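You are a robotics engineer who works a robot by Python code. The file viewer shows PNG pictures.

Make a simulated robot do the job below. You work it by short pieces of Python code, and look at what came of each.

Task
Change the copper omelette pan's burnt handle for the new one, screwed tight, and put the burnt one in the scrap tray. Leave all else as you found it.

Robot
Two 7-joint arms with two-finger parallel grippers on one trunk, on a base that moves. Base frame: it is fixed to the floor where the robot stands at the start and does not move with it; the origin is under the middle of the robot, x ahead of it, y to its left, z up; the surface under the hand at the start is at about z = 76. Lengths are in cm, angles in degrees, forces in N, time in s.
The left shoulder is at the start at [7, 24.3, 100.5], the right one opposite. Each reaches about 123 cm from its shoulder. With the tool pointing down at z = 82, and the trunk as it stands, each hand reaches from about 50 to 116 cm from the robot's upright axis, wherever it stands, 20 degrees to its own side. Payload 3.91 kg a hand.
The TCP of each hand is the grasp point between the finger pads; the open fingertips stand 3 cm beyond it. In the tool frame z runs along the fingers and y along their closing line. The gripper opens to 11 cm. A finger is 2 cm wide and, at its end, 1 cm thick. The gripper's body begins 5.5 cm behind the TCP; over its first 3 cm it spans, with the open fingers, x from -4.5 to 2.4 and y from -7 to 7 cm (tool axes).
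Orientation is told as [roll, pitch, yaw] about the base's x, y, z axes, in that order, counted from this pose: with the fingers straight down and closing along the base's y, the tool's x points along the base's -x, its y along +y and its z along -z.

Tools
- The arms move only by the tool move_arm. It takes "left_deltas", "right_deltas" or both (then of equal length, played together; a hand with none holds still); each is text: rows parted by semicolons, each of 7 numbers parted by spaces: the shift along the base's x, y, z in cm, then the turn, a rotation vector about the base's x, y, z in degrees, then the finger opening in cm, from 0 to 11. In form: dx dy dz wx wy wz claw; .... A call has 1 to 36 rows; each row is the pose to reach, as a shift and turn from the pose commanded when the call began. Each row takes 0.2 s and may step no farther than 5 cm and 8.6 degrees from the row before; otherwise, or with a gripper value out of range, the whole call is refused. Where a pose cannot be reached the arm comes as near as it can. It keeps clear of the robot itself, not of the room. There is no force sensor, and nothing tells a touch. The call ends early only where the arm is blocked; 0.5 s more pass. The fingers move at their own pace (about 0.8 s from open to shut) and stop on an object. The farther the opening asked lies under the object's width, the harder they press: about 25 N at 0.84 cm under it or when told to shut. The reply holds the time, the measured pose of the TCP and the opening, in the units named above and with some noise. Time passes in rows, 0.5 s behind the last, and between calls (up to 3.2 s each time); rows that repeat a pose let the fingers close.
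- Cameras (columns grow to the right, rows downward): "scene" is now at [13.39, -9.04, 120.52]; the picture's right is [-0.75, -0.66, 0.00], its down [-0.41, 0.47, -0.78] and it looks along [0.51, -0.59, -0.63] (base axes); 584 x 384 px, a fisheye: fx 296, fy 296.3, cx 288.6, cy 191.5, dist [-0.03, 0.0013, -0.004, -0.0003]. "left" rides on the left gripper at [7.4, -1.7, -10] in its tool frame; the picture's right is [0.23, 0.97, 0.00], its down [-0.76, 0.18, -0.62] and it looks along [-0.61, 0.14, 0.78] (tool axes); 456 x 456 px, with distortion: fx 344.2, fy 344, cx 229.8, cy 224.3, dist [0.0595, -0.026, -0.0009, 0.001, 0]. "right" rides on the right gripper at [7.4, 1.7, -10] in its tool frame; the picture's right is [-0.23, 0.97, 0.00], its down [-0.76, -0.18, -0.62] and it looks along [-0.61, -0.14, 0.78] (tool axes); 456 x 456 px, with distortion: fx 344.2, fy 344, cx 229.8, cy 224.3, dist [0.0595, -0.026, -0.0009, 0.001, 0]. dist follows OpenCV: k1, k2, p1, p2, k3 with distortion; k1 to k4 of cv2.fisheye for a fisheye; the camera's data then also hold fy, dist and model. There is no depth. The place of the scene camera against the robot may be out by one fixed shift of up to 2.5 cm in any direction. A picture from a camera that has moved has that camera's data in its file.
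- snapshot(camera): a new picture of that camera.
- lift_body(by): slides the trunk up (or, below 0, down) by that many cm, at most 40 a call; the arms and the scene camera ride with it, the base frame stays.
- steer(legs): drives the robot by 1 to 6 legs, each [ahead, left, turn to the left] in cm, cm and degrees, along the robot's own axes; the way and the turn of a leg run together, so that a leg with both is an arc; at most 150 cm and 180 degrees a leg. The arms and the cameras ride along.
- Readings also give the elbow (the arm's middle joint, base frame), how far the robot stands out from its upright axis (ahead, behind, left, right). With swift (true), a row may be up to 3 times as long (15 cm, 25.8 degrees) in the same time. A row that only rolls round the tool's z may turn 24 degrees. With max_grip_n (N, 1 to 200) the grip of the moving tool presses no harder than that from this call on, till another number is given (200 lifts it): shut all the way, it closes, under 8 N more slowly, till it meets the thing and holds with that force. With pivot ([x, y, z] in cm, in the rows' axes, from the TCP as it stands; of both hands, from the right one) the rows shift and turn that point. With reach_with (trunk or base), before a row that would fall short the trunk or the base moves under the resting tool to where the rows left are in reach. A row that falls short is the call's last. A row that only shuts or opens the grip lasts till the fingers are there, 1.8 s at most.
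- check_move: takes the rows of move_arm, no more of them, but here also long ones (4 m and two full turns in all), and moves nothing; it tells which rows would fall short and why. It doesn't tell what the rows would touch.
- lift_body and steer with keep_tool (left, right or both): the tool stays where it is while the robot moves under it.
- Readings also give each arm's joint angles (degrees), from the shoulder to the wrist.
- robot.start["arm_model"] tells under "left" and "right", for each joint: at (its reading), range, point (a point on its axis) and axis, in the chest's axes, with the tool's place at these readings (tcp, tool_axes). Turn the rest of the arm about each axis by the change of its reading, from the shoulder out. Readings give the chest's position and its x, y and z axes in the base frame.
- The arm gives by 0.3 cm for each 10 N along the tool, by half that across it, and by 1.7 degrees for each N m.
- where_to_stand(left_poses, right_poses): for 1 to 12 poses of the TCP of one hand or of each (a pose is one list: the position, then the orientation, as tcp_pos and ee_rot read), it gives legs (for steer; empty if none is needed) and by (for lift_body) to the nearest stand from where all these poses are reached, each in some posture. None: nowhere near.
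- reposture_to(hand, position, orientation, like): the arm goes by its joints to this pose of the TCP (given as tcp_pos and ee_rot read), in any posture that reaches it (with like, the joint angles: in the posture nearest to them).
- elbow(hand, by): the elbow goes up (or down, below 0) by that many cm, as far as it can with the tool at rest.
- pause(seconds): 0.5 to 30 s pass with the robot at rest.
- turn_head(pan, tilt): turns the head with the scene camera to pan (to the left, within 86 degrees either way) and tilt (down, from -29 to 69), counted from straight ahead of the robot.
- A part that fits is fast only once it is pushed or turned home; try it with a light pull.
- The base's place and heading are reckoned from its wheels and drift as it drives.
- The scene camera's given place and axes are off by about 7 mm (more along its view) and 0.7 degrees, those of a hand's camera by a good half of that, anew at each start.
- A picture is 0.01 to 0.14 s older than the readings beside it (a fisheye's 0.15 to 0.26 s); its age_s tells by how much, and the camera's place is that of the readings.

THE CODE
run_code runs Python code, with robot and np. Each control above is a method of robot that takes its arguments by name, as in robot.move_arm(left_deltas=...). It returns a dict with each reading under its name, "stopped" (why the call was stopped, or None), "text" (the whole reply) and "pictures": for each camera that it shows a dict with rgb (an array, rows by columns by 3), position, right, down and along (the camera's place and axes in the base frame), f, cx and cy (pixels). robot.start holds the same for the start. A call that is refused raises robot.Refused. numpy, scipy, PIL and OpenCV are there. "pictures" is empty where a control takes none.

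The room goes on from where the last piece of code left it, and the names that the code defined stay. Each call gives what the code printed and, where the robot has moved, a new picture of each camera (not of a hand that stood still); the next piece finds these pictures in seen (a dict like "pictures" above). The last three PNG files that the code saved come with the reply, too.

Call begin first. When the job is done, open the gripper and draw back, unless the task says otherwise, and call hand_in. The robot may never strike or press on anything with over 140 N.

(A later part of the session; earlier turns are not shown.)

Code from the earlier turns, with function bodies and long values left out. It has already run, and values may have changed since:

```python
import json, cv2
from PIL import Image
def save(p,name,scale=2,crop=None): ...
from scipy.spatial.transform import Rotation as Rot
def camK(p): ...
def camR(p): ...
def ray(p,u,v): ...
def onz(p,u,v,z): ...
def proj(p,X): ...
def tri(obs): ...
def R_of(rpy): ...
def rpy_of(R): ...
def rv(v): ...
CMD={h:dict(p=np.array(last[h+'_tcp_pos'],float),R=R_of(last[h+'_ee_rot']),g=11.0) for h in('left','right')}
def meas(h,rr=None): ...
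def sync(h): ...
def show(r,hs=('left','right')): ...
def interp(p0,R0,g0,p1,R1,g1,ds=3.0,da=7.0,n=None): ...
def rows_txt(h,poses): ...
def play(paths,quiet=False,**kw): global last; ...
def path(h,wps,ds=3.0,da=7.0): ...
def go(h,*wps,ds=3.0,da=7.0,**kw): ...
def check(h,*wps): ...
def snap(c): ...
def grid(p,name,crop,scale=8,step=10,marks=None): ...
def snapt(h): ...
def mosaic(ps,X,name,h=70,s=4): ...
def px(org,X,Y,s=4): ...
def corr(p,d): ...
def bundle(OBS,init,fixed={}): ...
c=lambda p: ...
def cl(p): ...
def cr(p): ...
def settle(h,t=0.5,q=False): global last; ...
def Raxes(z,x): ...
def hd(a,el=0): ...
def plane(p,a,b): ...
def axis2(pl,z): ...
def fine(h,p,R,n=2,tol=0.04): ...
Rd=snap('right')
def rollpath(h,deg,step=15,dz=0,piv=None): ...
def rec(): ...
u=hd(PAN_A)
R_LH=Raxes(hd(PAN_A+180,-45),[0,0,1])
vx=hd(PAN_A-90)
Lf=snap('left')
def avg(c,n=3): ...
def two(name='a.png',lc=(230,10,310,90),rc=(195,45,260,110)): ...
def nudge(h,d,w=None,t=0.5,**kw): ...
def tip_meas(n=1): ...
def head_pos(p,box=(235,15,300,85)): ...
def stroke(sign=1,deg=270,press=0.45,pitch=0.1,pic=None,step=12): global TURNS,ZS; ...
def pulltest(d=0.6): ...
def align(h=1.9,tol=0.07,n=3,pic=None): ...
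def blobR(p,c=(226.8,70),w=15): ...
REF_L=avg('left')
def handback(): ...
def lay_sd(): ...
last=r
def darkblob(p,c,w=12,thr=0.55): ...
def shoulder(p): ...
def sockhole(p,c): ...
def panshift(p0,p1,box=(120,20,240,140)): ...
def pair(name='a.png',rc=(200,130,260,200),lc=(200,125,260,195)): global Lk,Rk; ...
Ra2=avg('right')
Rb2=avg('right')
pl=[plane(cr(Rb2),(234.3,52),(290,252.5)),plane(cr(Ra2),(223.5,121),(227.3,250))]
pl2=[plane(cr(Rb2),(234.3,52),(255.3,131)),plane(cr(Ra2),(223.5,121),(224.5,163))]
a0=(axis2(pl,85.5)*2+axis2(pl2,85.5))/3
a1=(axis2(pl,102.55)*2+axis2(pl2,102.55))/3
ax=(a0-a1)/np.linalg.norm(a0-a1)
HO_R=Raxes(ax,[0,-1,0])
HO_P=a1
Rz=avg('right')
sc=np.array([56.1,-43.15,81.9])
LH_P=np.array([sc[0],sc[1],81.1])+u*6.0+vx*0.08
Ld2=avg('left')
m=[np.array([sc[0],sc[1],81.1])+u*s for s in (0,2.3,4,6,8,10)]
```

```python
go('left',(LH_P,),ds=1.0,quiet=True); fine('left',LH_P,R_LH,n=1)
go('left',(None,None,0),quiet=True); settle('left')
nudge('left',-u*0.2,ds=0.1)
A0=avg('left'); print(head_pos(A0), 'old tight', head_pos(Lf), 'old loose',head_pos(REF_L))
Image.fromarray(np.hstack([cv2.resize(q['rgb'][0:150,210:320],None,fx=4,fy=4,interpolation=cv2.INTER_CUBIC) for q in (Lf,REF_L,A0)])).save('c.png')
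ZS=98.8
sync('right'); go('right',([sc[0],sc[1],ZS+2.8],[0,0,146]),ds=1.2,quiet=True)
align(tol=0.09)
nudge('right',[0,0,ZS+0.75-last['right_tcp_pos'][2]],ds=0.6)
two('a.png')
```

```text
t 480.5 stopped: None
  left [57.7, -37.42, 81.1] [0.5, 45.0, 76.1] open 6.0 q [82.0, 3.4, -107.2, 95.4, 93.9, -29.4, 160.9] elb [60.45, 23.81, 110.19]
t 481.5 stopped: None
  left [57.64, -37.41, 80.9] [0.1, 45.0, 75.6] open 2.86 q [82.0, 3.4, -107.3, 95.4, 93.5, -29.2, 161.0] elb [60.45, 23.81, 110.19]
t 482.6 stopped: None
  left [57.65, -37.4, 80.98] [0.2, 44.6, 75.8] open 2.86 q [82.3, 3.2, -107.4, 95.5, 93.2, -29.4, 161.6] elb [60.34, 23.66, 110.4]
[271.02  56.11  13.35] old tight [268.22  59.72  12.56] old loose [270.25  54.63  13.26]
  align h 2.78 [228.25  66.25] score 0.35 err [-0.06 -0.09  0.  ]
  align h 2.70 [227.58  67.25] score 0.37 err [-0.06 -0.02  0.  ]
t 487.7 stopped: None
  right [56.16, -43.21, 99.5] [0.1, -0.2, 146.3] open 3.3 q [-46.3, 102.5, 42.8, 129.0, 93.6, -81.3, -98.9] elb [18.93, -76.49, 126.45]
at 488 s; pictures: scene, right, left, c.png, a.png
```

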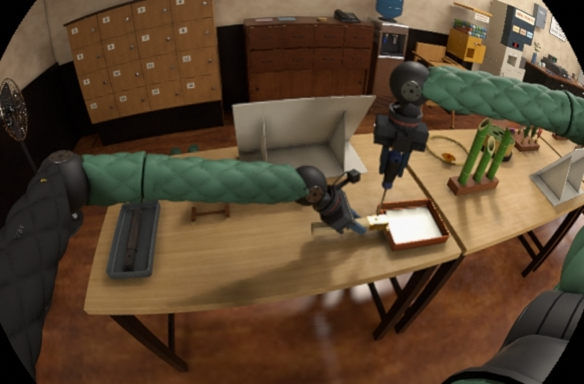

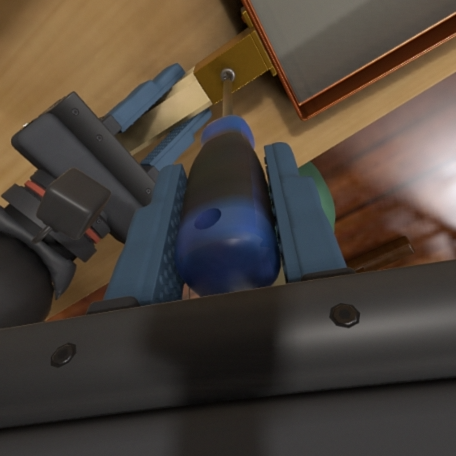

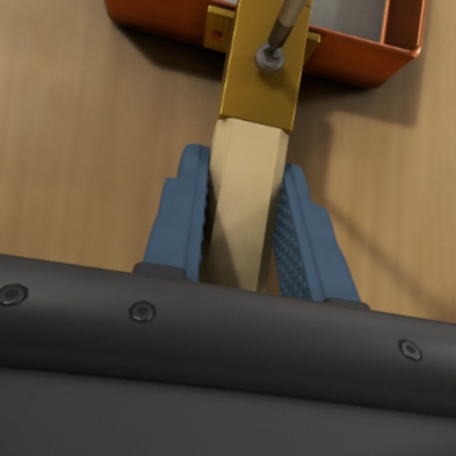

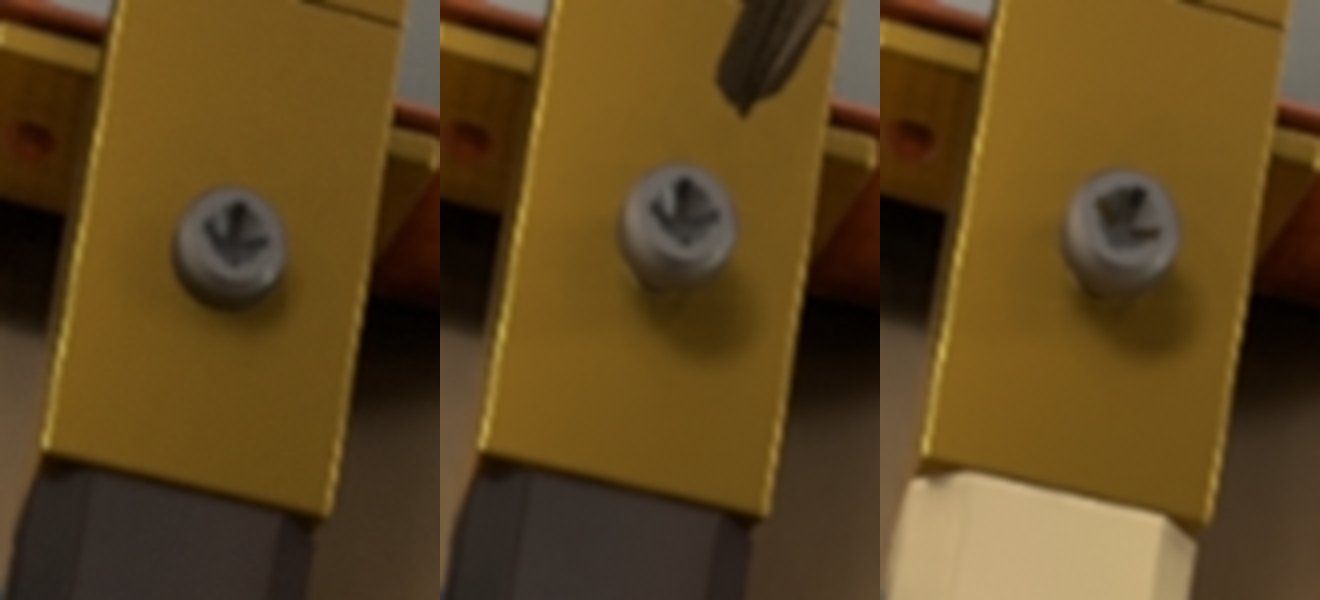

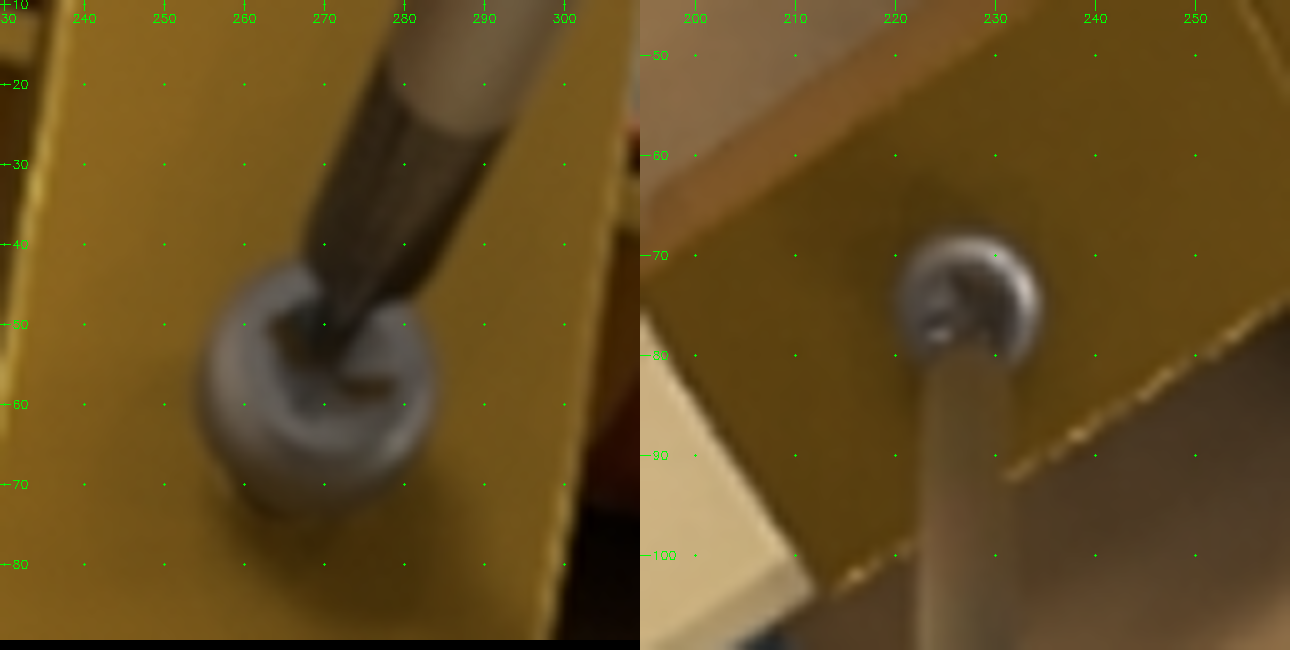

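```python
nudge('right',[0,0,-0.6],ds=0.2); nudge('right',[0,0,-0.55],ds=0.2); print(CMD['right']['p'])
two('a.png')
if last['right_tcp_pos'][2]<ZS+0.15:
    play({'right':rollpath('right',-254,step=10,dz=-0.07)},quiet=True); settle(['left','right'])
    two('b.png'); zend=last['right_tcp_pos'][2]
    nudge('right',[0,0,2.3],ds=0.8); print(head_pos(avg('left')),CMD['right']['p'])
    two('c.png')
```

```text
t 489.3 stopped: None
  right [56.18, -43.14, 98.86] [-0.2, -0.1, 146.3] open 3.3 q [-46.6, 102.4, 42.4, 129.0, 93.3, -80.6, -99.0] elb [19.33, -76.55, 126.33]
t 490.5 stopped: None
  right [56.31, -43.24, 98.91] [-0.2, -0.1, 146.4] open 3.3 q [-46.7, 102.5, 42.2, 128.8, 93.3, -80.4, -99.1] elb [19.32, -76.73, 126.27]
[ 56.04 -43.23  98.5 ]
t 496.7 stopped: None
  left [57.58, -37.44, 81.04] [0.2, 44.7, 75.7] open 2.86 q [82.0, 3.1, -107.3, 95.1, 93.6, -29.5, 161.0] elb [60.3, 23.84, 110.03]
  right [56.2, -43.24, 98.88] [0.0, 0.2, -107.9] open 3.3 q [-45.4, 102.8, 40.5, 128.9, 93.3, -79.7, 155.1] elb [19.47, -76.38, 126.63]
t 498.1 stopped: None
  right [56.23, -43.14, 100.72] [0.1, 0.2, -107.8] open 3.3 q [-43.5, 102.8, 40.9, 129.1, 94.7, -81.3, 155.2] elb [18.93, -76.71, 127.09]
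[269.55  57.42  13.12] [ 56.04 -43.23 100.73]
at 498 s; pictures: scene, right, a.png, b.png, c.png
```

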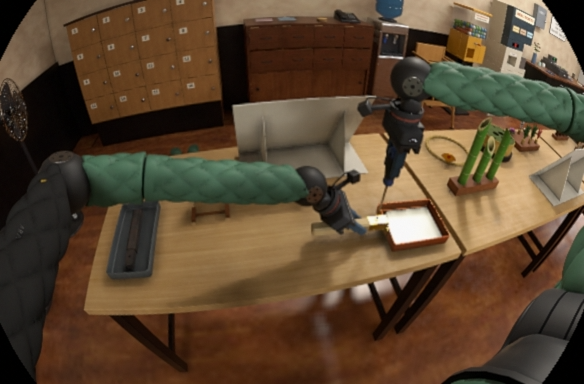

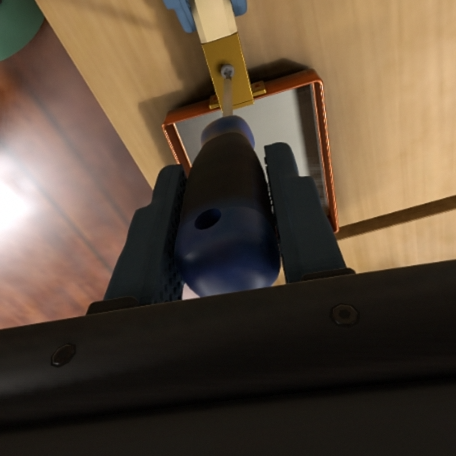

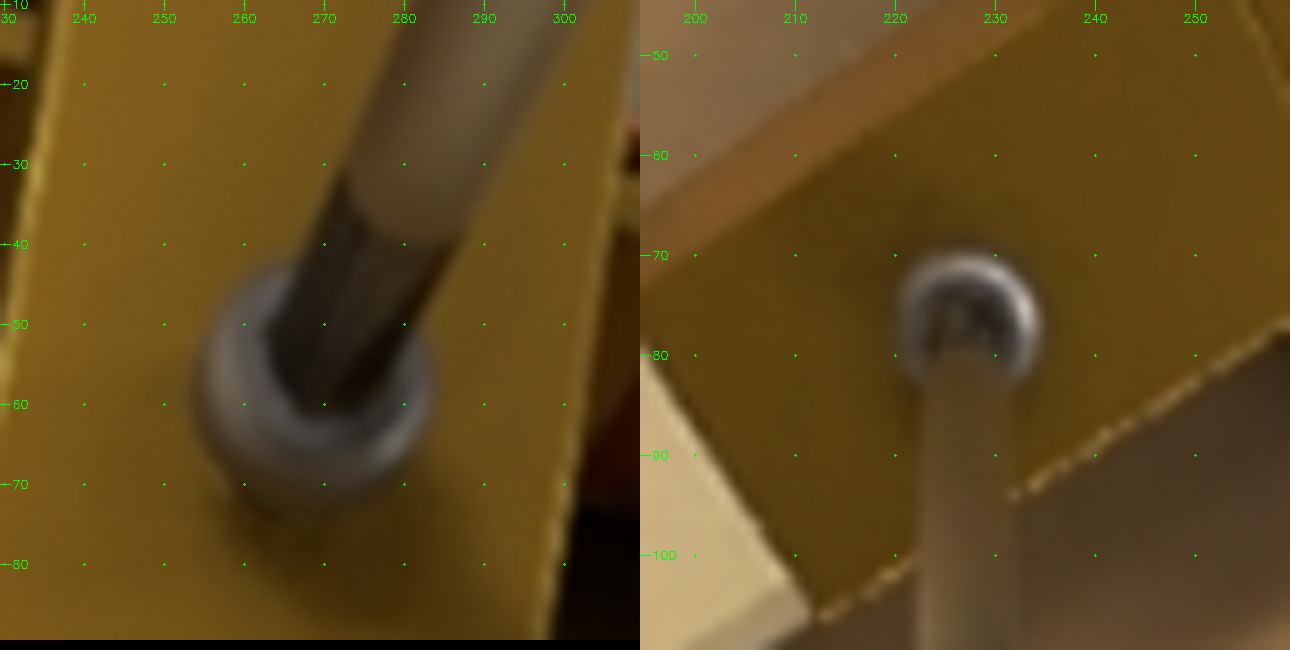

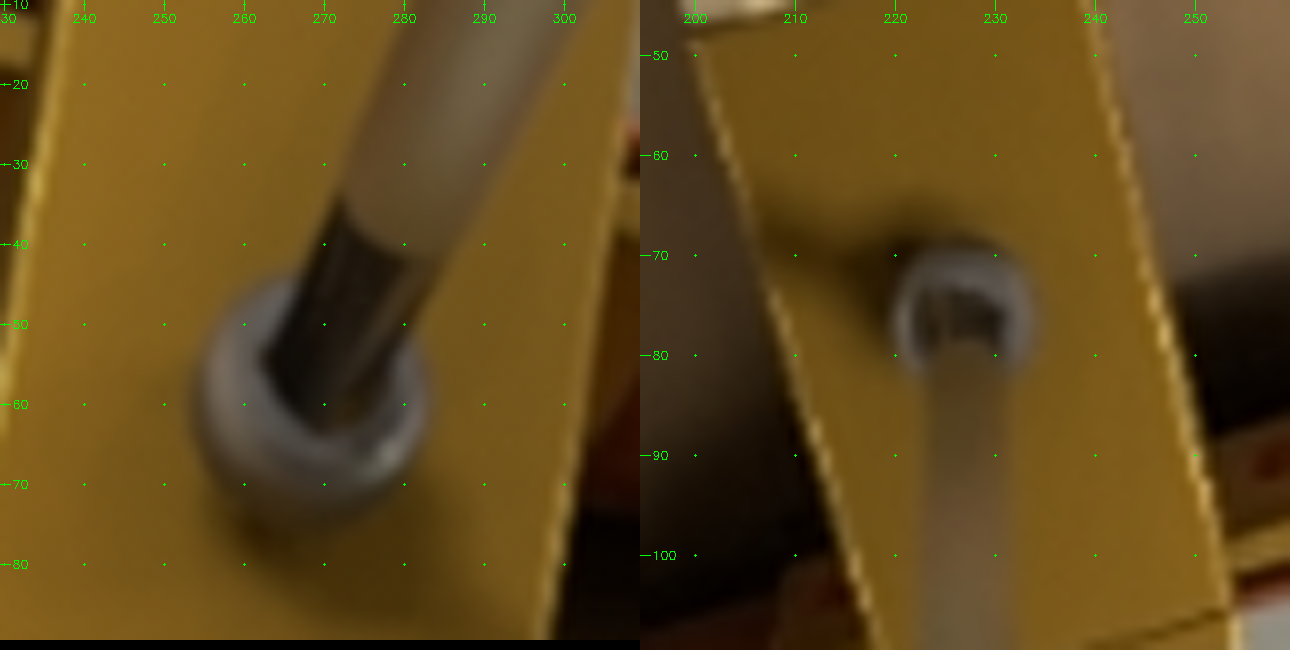

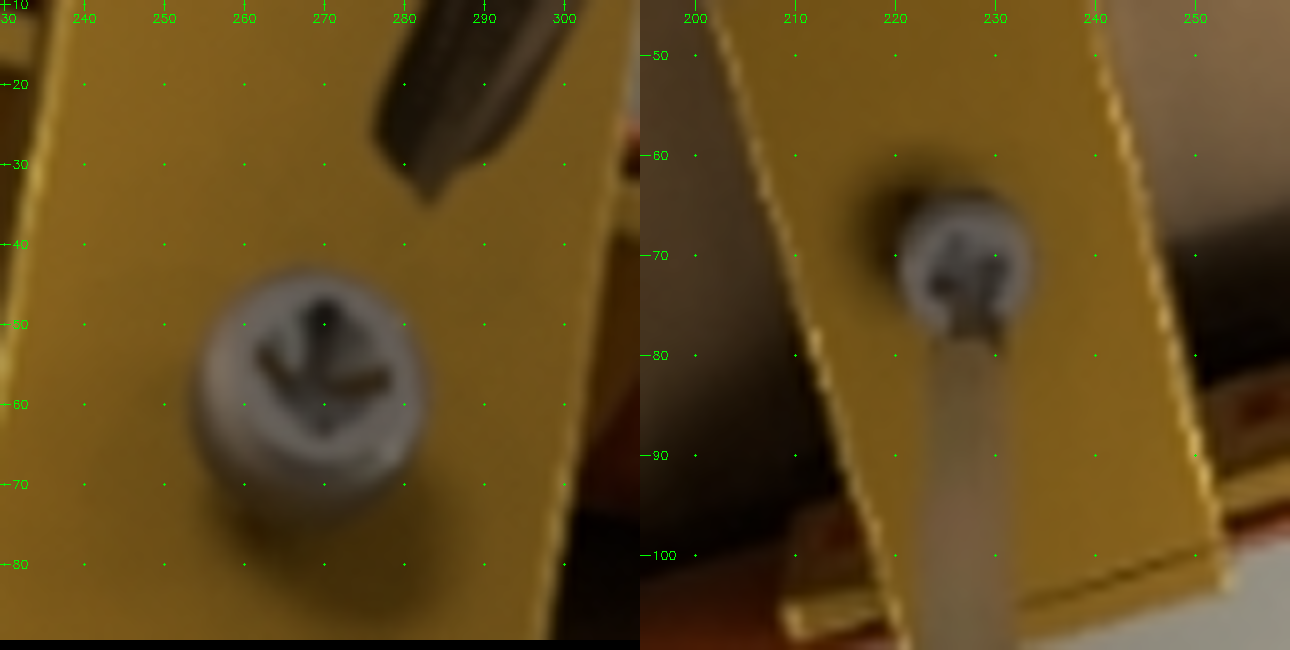

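```python
ZS=98.85; TURNS=0
for i in range(2):
    if not stroke(sign=-1,pic='abc'[i]+'.png',step=10): break
```

```text
turns -0.75 seat [56.19, -43.27, 98.76] end [56.2, -43.21, 98.7] [-0.4, 0.0, -107.8] ZS 98.77 head [268.64  58.9   13.21] left ([57.55, -37.48, 81.04], [0.2, 44.8, 75.7])
turns -1.5 seat [56.24, -43.11, 98.82] end [56.37, -43.29, 98.64] [-0.2, 0.1, -107.6] ZS 98.70 head [268.01  59.5   12.87] left ([57.55, -37.43, 81.18], [0.2, 45.0, 75.9])
at 526 s; pictures: scene, a.png, b.png
```

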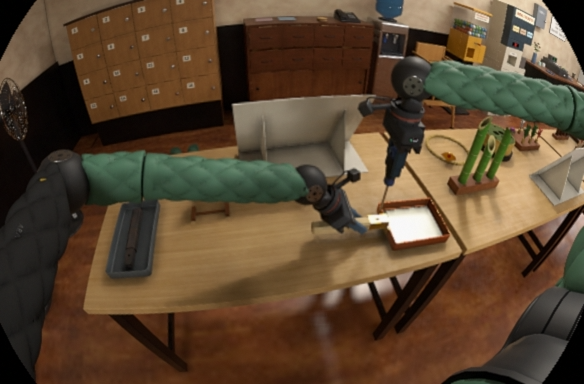

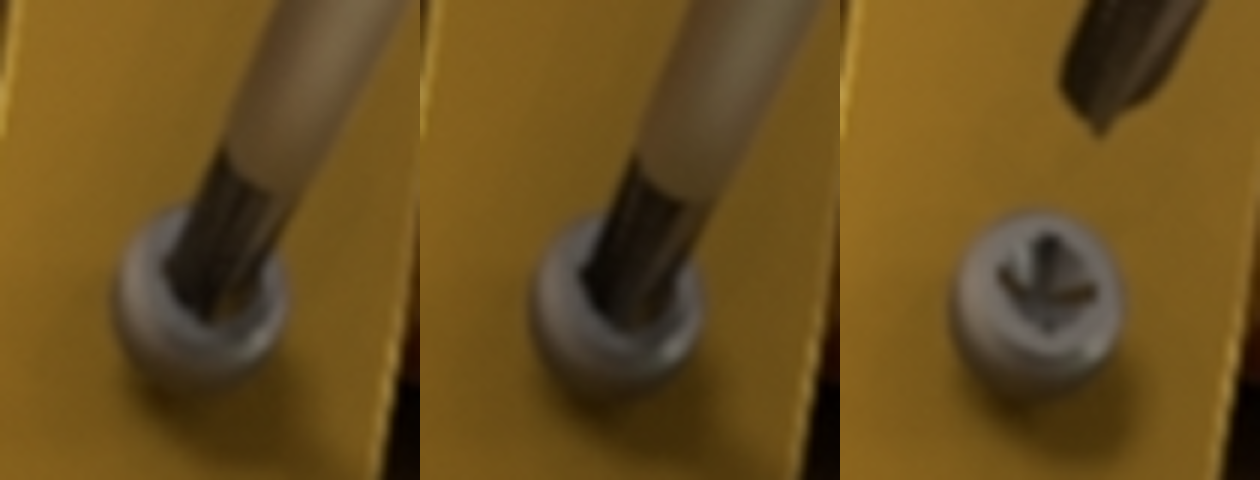

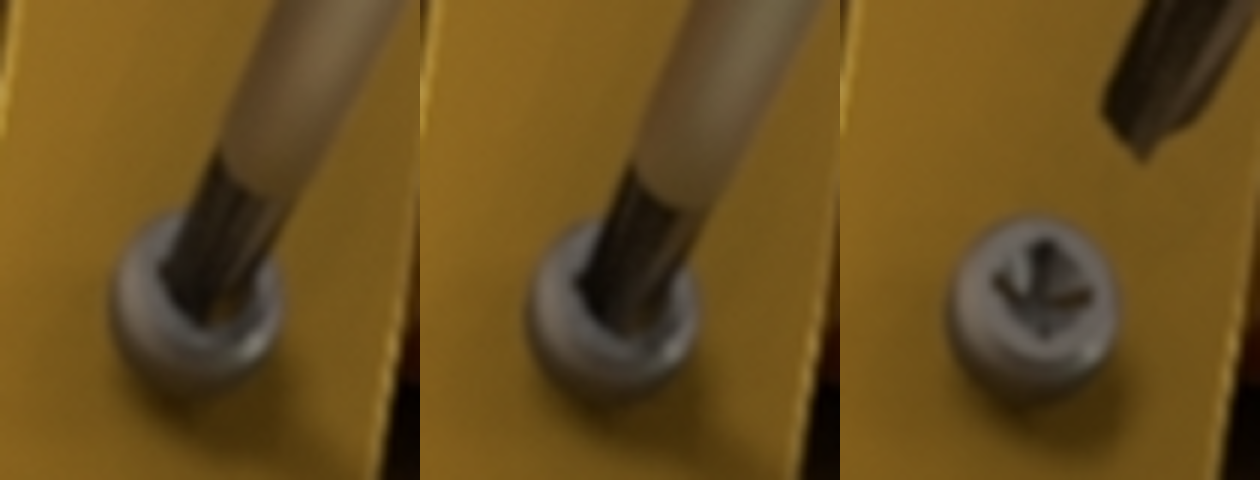

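```python
def handle_hole(p):
    im=cv2.resize(p['rgb'][200:240,185:230,2].astype(np.float32),None,fx=4,fy=4,interpolation=cv2.INTER_CUBIC)
    im=cv2.GaussianBlur(im,(0,0),3)
    k=np.zeros((121,121),np.float32);cv2.ellipse(k,(60,60),(52,32),-35,0,360,1,-1);k2=np.zeros_like(k);cv2.ellipse(k2,(60,60),(66,46),-35,0,360,1,-1);k2-=k
    s=cv2.filter2D(im,-1,k2/k2.sum()-k/k.sum(),borderType=cv2.BORDER_REPLICATE);j,i=np.unravel_index(s.argmax(),s.shape)
    return np.array([185+i/4,200+j/4])
def seat(press=0.5,back=270):
    play({'right':rollpath('right',back,step=18)},quiet=True)
    go('right',(np.array([*CMD['right']['p'][:2],ZS+0.7]),),ds=0.8,quiet=True)
    go('right',(np.array([*CMD['right']['p'][:2],ZS-press]),),ds=0.25,quiet=True); settle('right',0.5)
    return last['right_tcp_pos'][2]<ZS+0.22
FR=[]
def creep(n,deg=15,stop=True):
    base=None
    for k in range(n):
        play({'right':rollpath('right',-deg,step=5,dz=-0.1*deg/360)},quiet=True); settle('right',0.5,True)
        pm,Rm=meas('right'); lag=Rot.from_matrix(Rm@CMD['right']['R'].T).as_rotvec(degrees=True)
        pr=snap('right');pl_=snap('left');FR.append((pl_,pr));hh=handle_hole(pr)
        print('cmd %.0f'%rpy_of(CMD['right']['R'])[2],'lag',lag,'z %.2f'%pm[2],'open',last['right_opening'],'hole',hh,'L',last['left_tcp_pos'],last['left_ee_rot'],last['left_opening'])
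        if base is None: base=(lag[2],hh,last['left_ee_rot'][2])
        if stop and (lag[2]-base[0]>0.7 or abs(hh[0]-base[1][0])>2.5 or pm[2]>ZS+0.25 or abs(last['left_ee_rot'][2]-base[2])>0.7 or last['right_opening']>3.36): print('rise'); return True
    return False
if seat(): creep(18)
Image.fromarray(np.hstack([cv2.resize(q[0]['rgb'][10:90,235:305],None,fx=6,fy=6,interpolation=cv2.INTER_CUBIC) for q in FR[-3:]])).save('a.png')
```

```text
t 531.7 stopped: None
  right [56.23, -43.27, 98.7] [-0.3, -0.4, 162.6] open 3.32 q [-45.0, 103.0, 40.4, 128.6, 93.9, -80.1, -115.4] elb [19.12, -76.79, 126.49]
cmd 147 lag [ 0.03 -0.14  0.4 ] z 98.69 open 3.32 hole [210.75 218.75] L [57.55, -37.44, 81.18] [0.2, 45.0, 75.9] 2.86
cmd 132 lag [-0.06  0.22  0.6 ] z 98.49 open 3.32 hole [209.  219.5] L [57.55, -37.43, 81.18] [0.2, 45.0, 75.9] 2.86
cmd 117 lag [-0.14  0.27  0.5 ] z 98.49 open 3.32 hole [207.25 220.25] L [57.55, -37.43, 81.18] [0.2, 44.9, 75.9] 2.86
rise
at 536 s; pictures: scene, right, a.png
```

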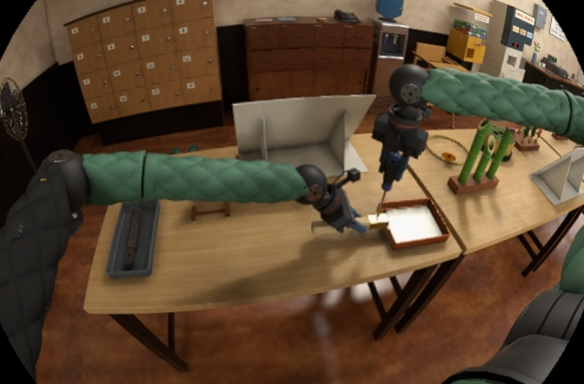

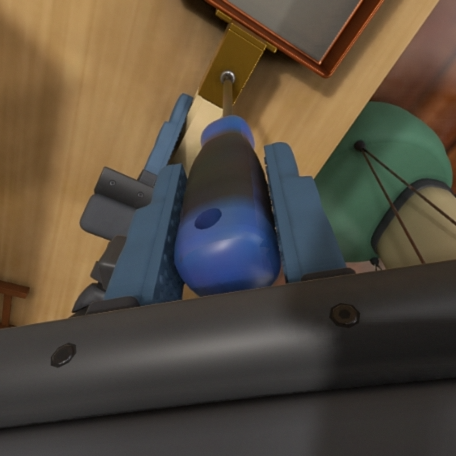

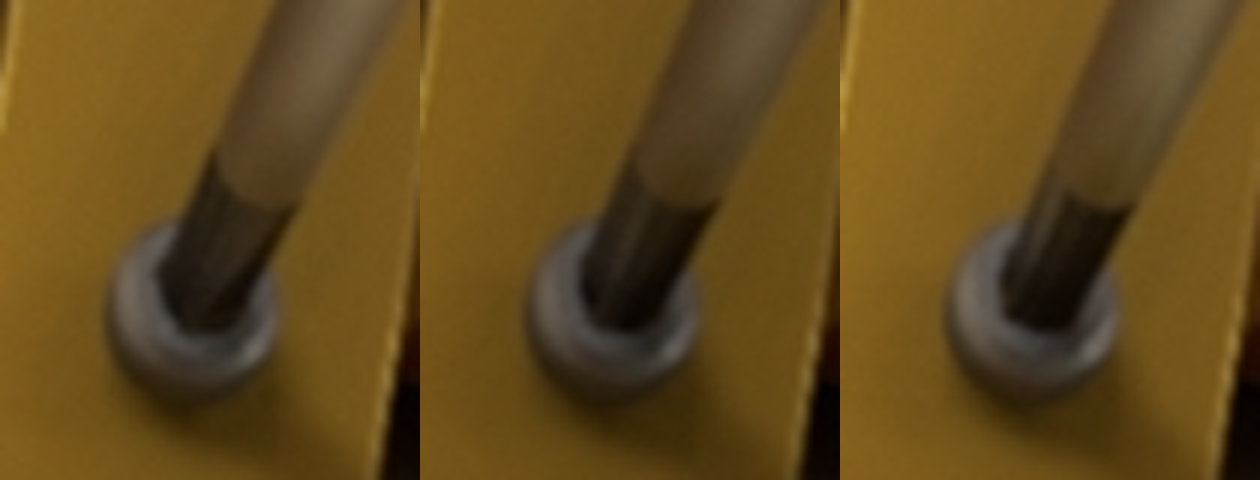

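```python
def creep(n,deg=15,stop=True):
    base=None
    for k in range(n):
        play({'right':rollpath('right',-deg,step=5,dz=-0.1*deg/360)},quiet=True); settle('right',0.5,True)
        pm,Rm=meas('right'); lag=Rot.from_matrix(Rm@CMD['right']['R'].T).as_rotvec(degrees=True)
        pr=snap('right');pl_=snap('left');FR.append((pl_,pr));hh=handle_hole(pr)
        print('cmd %.0f'%rpy_of(CMD['right']['R'])[2],'lag',lag,'z %.2f'%pm[2],'open',last['right_opening'],'hole',hh,'L',last['left_tcp_pos'],last['left_ee_rot'],last['left_opening'])
        if base is None: base=(lag[2],hh,last['left_ee_rot'][2])
        if stop and (lag[2]-base[0]>0.7 or abs(hh[0]-208)>5 or pm[2]>ZS+0.25 or abs(last['left_ee_rot'][2]-base[2])>0.7 or last['right_opening']>3.37): print('rise'); return True
    return False
creep(15)
Image.fromarray(np.hstack([cv2.resize(q[0]['rgb'][10:90,235:305],None,fx=6,fy=6,interpolation=cv2.INTER_CUBIC) for q in FR[-3:]])).save('a.png')
```

```text
cmd 102 lag [-0.12  0.08  0.3 ] z 98.67 open 3.32 hole [206.5 220.5] L [57.55, -37.43, 81.18] [0.2, 44.9, 75.9] 2.86
cmd 87 lag [-0.19  0.11  0.3 ] z 98.66 open 3.32 hole [206.25 220.75] L [57.55, -37.44, 81.18] [0.2, 44.9, 75.9] 2.86
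cmd 72 lag [-0.13  0.25  0.3 ] z 98.66 open 3.32 hole [206. 221.] L [57.54, -37.43, 81.18] [0.2, 44.9, 75.9] 2.86
cmd 57 lag [-0.14  0.33  0.3 ] z 98.69 open 3.32 hole [206.25 220.75] L [57.54, -37.43, 81.18] [0.2, 44.9, 75.9] 2.86
cmd 42 lag [0.08 0.21 0.4 ] z 98.63 open 3.32 hole [206.5  220.25] L [57.55, -37.43, 81.18] [0.2, 44.9, 75.9] 2.86
cmd 27 lag [0.13 0.4  0.5 ] z 98.62 open 3.32 hole [206.75 220.25] L [57.54, -37.44, 81.18] [0.2, 44.9, 75.9] 2.86
cmd 12 lag [0.11 0.43 0.5 ] z 98.62 open 3.32 hole [206.5  220.25] L [57.54, -37.43, 81.18] [0.2, 44.9, 75.9] 2.86
cmd -3 lag [0.11 0.19 0.5 ] z 98.62 open 3.32 hole [206.5 220. ] L [57.54, -37.44, 81.18] [0.2, 44.9, 75.8] 2.86
cmd -18 lag [-0.    0.32  0.5 ] z 98.61 open 3.32 hole [206.5 220. ] L [57.54, -37.43, 81.18] [0.2, 44.9, 75.9] 2.86
cmd -33 lag [0.05 0.44 0.5 ] z 98.62 open 3.32 hole [206.25 220.25] L [57.54, -37.43, 81.19] [0.2, 44.9, 75.8] 2.86
cmd -48 lag [0.3  0.27 0.4 ] z 98.68 open 3.32 hole [206.5  220.25] L [57.54, -37.43, 81.18] [0.2, 44.9, 75.9] 2.86
cmd -63 lag [0.35 0.41 0.5 ] z 98.58 open 3.32 hole [207. 220.] L [57.54, -37.44, 81.18] [0.2, 44.9, 75.9] 2.86
cmd -78 lag [0.47 0.2  0.5 ] z 98.56 open 3.32 hole [206.75 220.25] L [57.54, -37.43, 81.19] [0.2, 44.9, 75.8] 2.86
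cmd -93 lag [0.3  0.08 0.3 ] z 98.56 open 3.32 hole [206.75 220.25] L [57.54, -37.44, 81.18] [0.2, 44.9, 75.9] 2.86
cmd -108 lag [0.38 0.19 0.5 ] z 98.56 open 3.32 hole [207.5  219.75] L [57.54, -37.43, 81.18] [0.2, 44.9, 75.9] 2.86
at 558 s; pictures: scene, right, a.png
```

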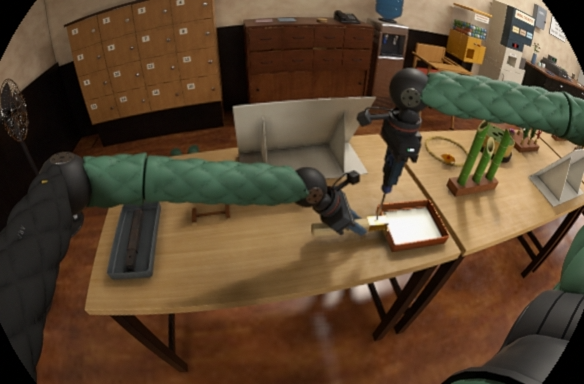

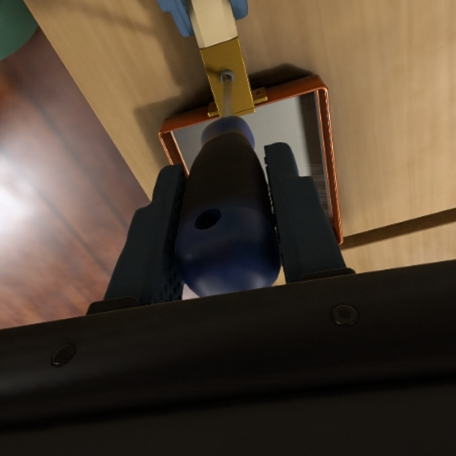

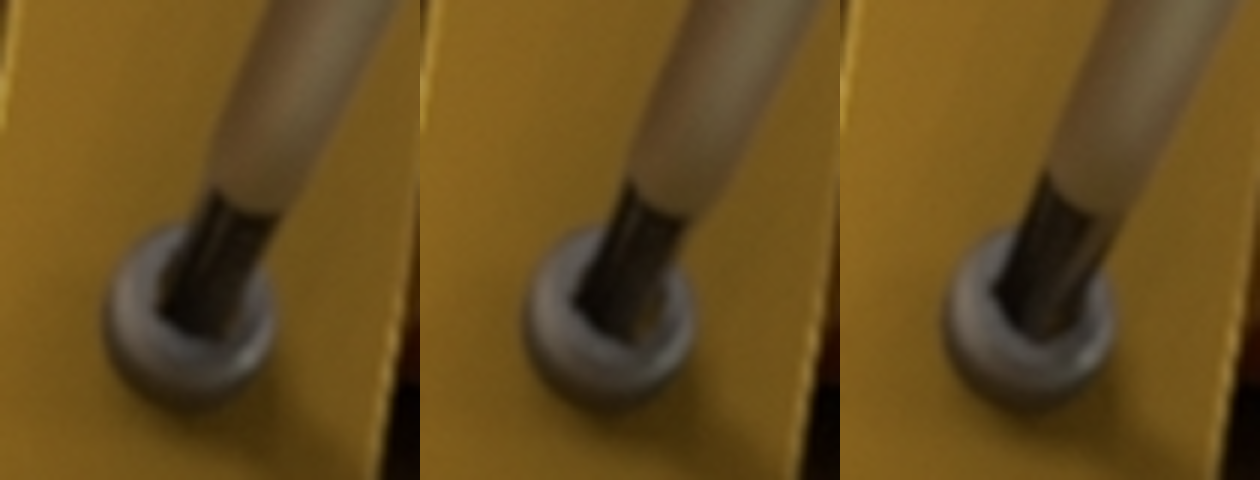

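```python
ZS=98.57
go('right',(np.array([*CMD['right']['p'][:2],ZS+1.9]),),ds=0.8,quiet=True); settle('right',0.5,True)
A1=avg('left'); print(head_pos(A1))
Image.fromarray(np.hstack([cv2.resize(q['rgb'][20:140,215:315],None,fx=5,fy=5,interpolation=cv2.INTER_CUBIC) for q in (Lf,A1)])).save('c.png')
if seat(0.55): creep(18)
Image.fromarray(np.hstack([cv2.resize(q[0]['rgb'][10:90,235:305],None,fx=6,fy=6,interpolation=cv2.INTER_CUBIC) for q in FR[-3:]])).save('a.png')
```

```text
[267.42  60.86  12.87]
t 565.7 stopped: None
  right [56.12, -43.25, 98.49] [0.0, 0.1, 162.1] open 3.32 q [-47.0, 102.6, 41.9, 128.9, 92.5, -80.0, -114.5] elb [19.16, -76.42, 126.68]
cmd 147 lag [-0.11 -0.17  0.3 ] z 98.49 open 3.32 hole [211.   218.75] L [57.54, -37.43, 81.18] [0.2, 44.9, 75.8] 2.86
cmd 132 lag [0.07 0.07 0.4 ] z 98.60 open 3.32 hole [209.25 219.5 ] L [57.54, -37.43, 81.18] [0.2, 44.9, 75.8] 2.86
cmd 117 lag [-0.22 -0.    0.4 ] z 98.41 open 3.32 hole [207.5  220.25] L [57.54, -37.43, 81.18] [0.2, 44.8, 75.9] 2.86
cmd 102 lag [-0.14  0.17  0.4 ] z 98.51 open 3.32 hole [206.5  220.75] L [57.54, -37.43, 81.18] [0.1, 44.7, 75.8] 2.86
cmd 87 lag [0.01 0.3  0.3 ] z 98.59 open 3.32 hole [206.25 221.  ] L [57.54, -37.43, 81.18] [0.2, 44.9, 75.8] 2.86
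cmd 72 lag [-0.35  0.22 -0.  ] z 98.65 open 3.32 hole [206. 221.] L [57.54, -37.43, 81.18] [0.1, 44.9, 75.8] 2.86
cmd 57 lag [-0.17  0.47  0.3 ] z 98.54 open 3.32 hole [206.5  220.75] L [57.54, -37.43, 81.18] [0.2, 44.8, 75.7] 2.86
cmd 42 lag [0.16 0.28 0.4 ] z 98.64 open 3.32 hole [206.5 220.5] L [57.54, -37.43, 81.18] [0.2, 44.8, 75.8] 2.86
cmd 27 lag [0.22 0.45 0.5 ] z 98.55 open 3.32 hole [206.75 220.5 ] L [57.54, -37.43, 81.18] [0.2, 44.9, 75.9] 2.86
cmd 12 lag [0.35 0.28 0.4 ] z 98.48 open 3.32 hole [206.75 220.5 ] L [57.54, -37.44, 81.18] [0.2, 44.9, 75.8] 2.86
cmd -3 lag [0.01 0.3  0.5 ] z 98.60 open 3.32 hole [206.75 220.25] L [57.54, -37.43, 81.18] [0.2, 44.9, 75.9] 2.86
cmd -18 lag [0.19 0.25 0.2 ] z 98.59 open 3.32 hole [206.5 220.5] L [57.54, -37.43, 81.18] [0.2, 44.9, 75.9] 2.86
cmd -33 lag [0.16 0.25 0.5 ] z 98.59 open 3.32 hole [206.5  220.75] L [57.54, -37.43, 81.18] [0.2, 44.9, 75.8] 2.86
cmd -48 lag [0.22 0.2  0.8 ] z 98.56 open 3.32 hole [206.75 220.5 ] L [57.54, -37.43, 81.18] [0.2, 44.9, 75.8] 2.86
cmd -63 lag [ 0.18 -0.13  1.5 ] z 98.42 open 3.34 hole [201.75 227.75] L [57.58, -37.43, 81.18] [0.2, 44.9, 75.7] 2.86
rise
at 588 s; pictures: scene, right, c.png, a.png
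```

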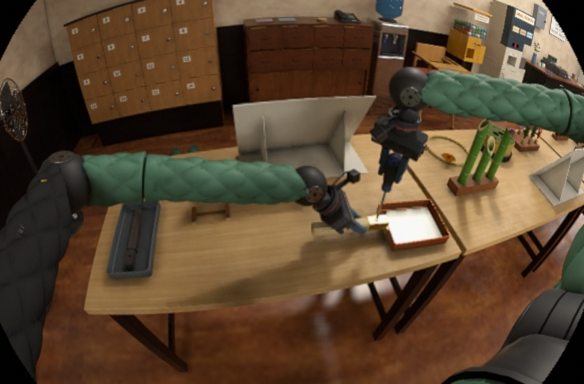

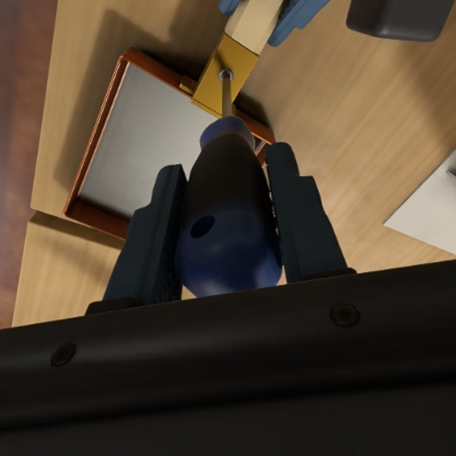

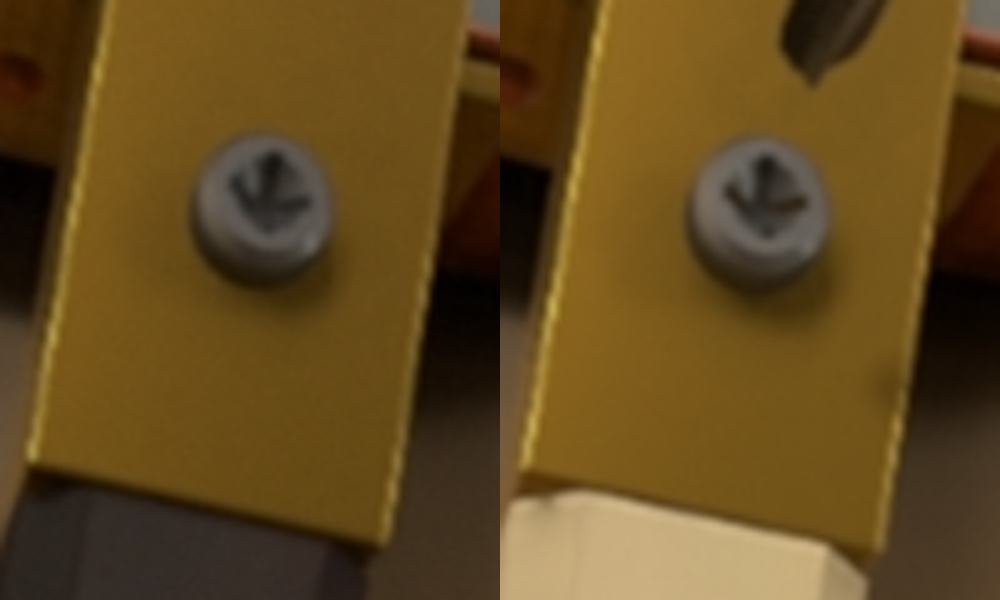

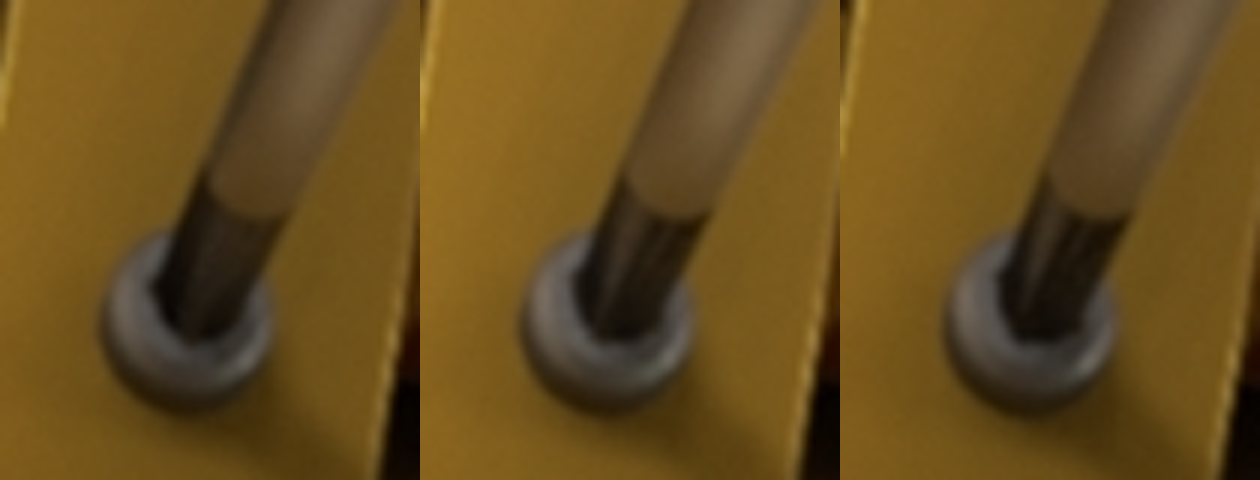

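```python
b0=(avg('left'),avg('right'))
creep(2,deg=4,stop=False)
b1=(avg('left'),avg('right'))
Image.fromarray(np.hstack([cv2.resize(q[0]['rgb'][25:85,240:300],None,fx=9,fy=9,interpolation=cv2.INTER_CUBIC) for q in (b0,b1)])).save('a.png')
br=lambda a:np.clip((a/255.)**0.6*255,0,255).astype(np.uint8)
Image.fromarray(np.hstack([cv2.resize(br(q[1]['rgb'][50:300,160:300]),None,fx=3,fy=3,interpolation=cv2.INTER_CUBIC) for q in (FR[-4],b0,b1)])).save('b.png')
```

```text
cmd -67 lag [-0.18 -0.08  1.3 ] z 98.38 open 3.34 hole [199.   229.75] L [57.58, -37.43, 81.19] [0.2, 44.9, 75.7] 2.86
cmd -71 lag [ 0.  -0.   1.2] z 98.28 open 3.37 hole [197.5  231.75] L [57.58, -37.43, 81.18] [0.2, 44.9, 75.7] 2.86
at 590 s; pictures: scene, right, a.png, b.png
```

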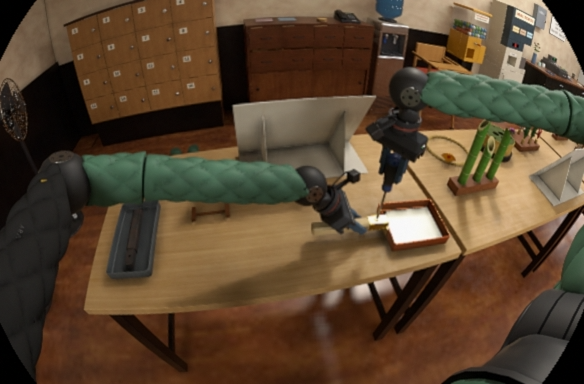

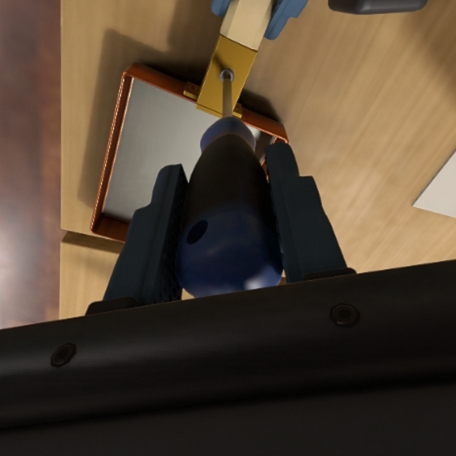

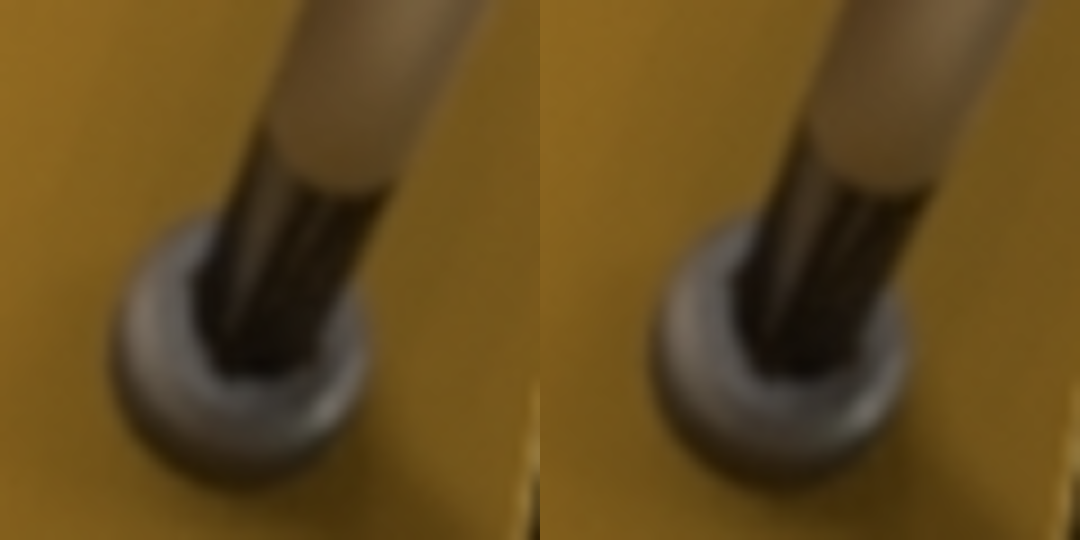

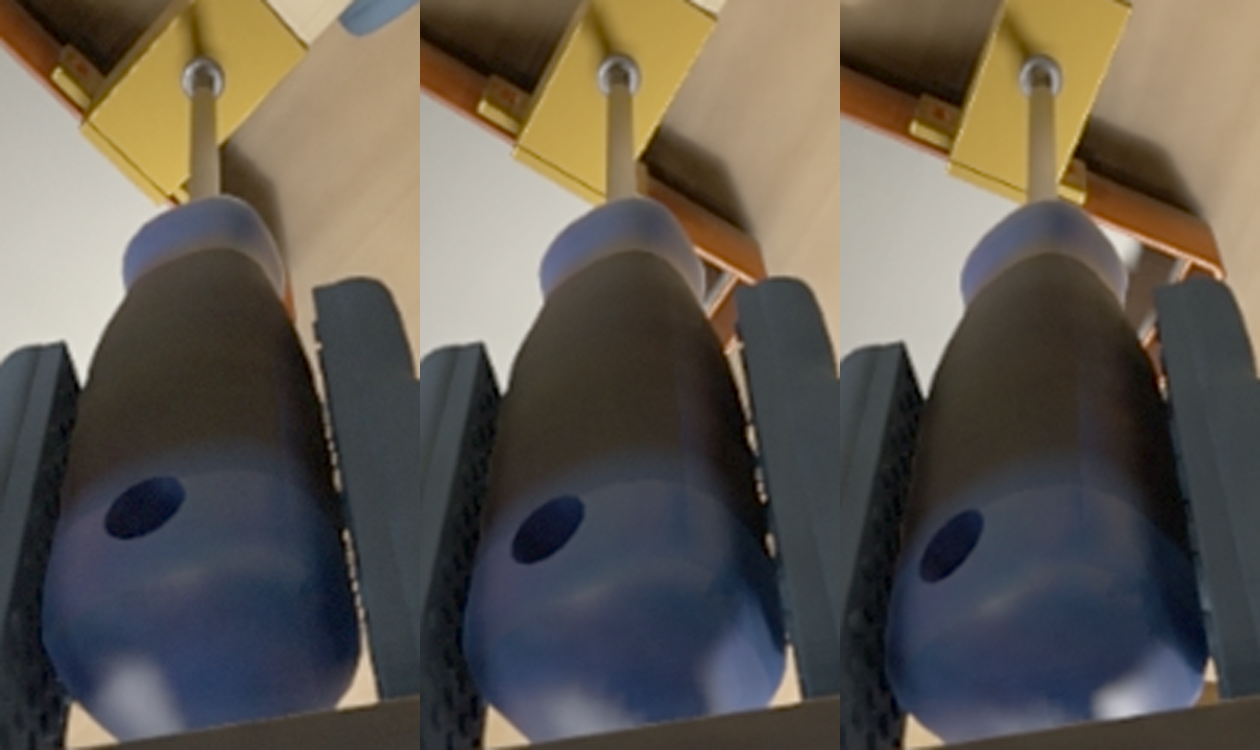

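```python
play({'right':rollpath('right',0.8,step=1)},quiet=True)
nudge('right',[0,0,2.5],ds=0.4)
nudge('right',[0,0,6],ds=1.5)
A0=avg('left')
nudge('left',u*1.9,ds=0.15)
A1=avg('left'); print(head_pos(A0),head_pos(A1))
Image.fromarray(np.hstack([cv2.resize(q['rgb'][10:150,210:320],None,fx=4,fy=4,interpolation=cv2.INTER_CUBIC) for q in (Lf,A0,A1)])).save('a.png')
```

```text
t 592.8 stopped: None
  right [56.15, -43.18, 100.36] [0.2, 0.2, -70.2] open 3.37 q [-42.4, 103.0, 39.5, 129.0, 94.7, -80.9, 117.3] elb [18.58, -76.37, 127.22]
t 594.6 stopped: None
  right [56.16, -43.32, 106.43] [0.2, 0.2, -70.2] open 3.37 q [-40.9, 102.3, 44.8, 128.6, 98.9, -86.4, 116.9] elb [18.02, -76.24, 128.49]
t 598.1 stopped: None
  left [58.0, -35.85, 81.1] [0.3, 45.2, 75.7] open 2.86 q [81.3, 5.1, -107.3, 96.2, 93.7, -29.1, 159.5] elb [60.78, 25.62, 110.13]
[267.72  61.67  12.79] [268.27  58.4   12.72]
at 598 s; pictures: scene, right, left, a.png
```

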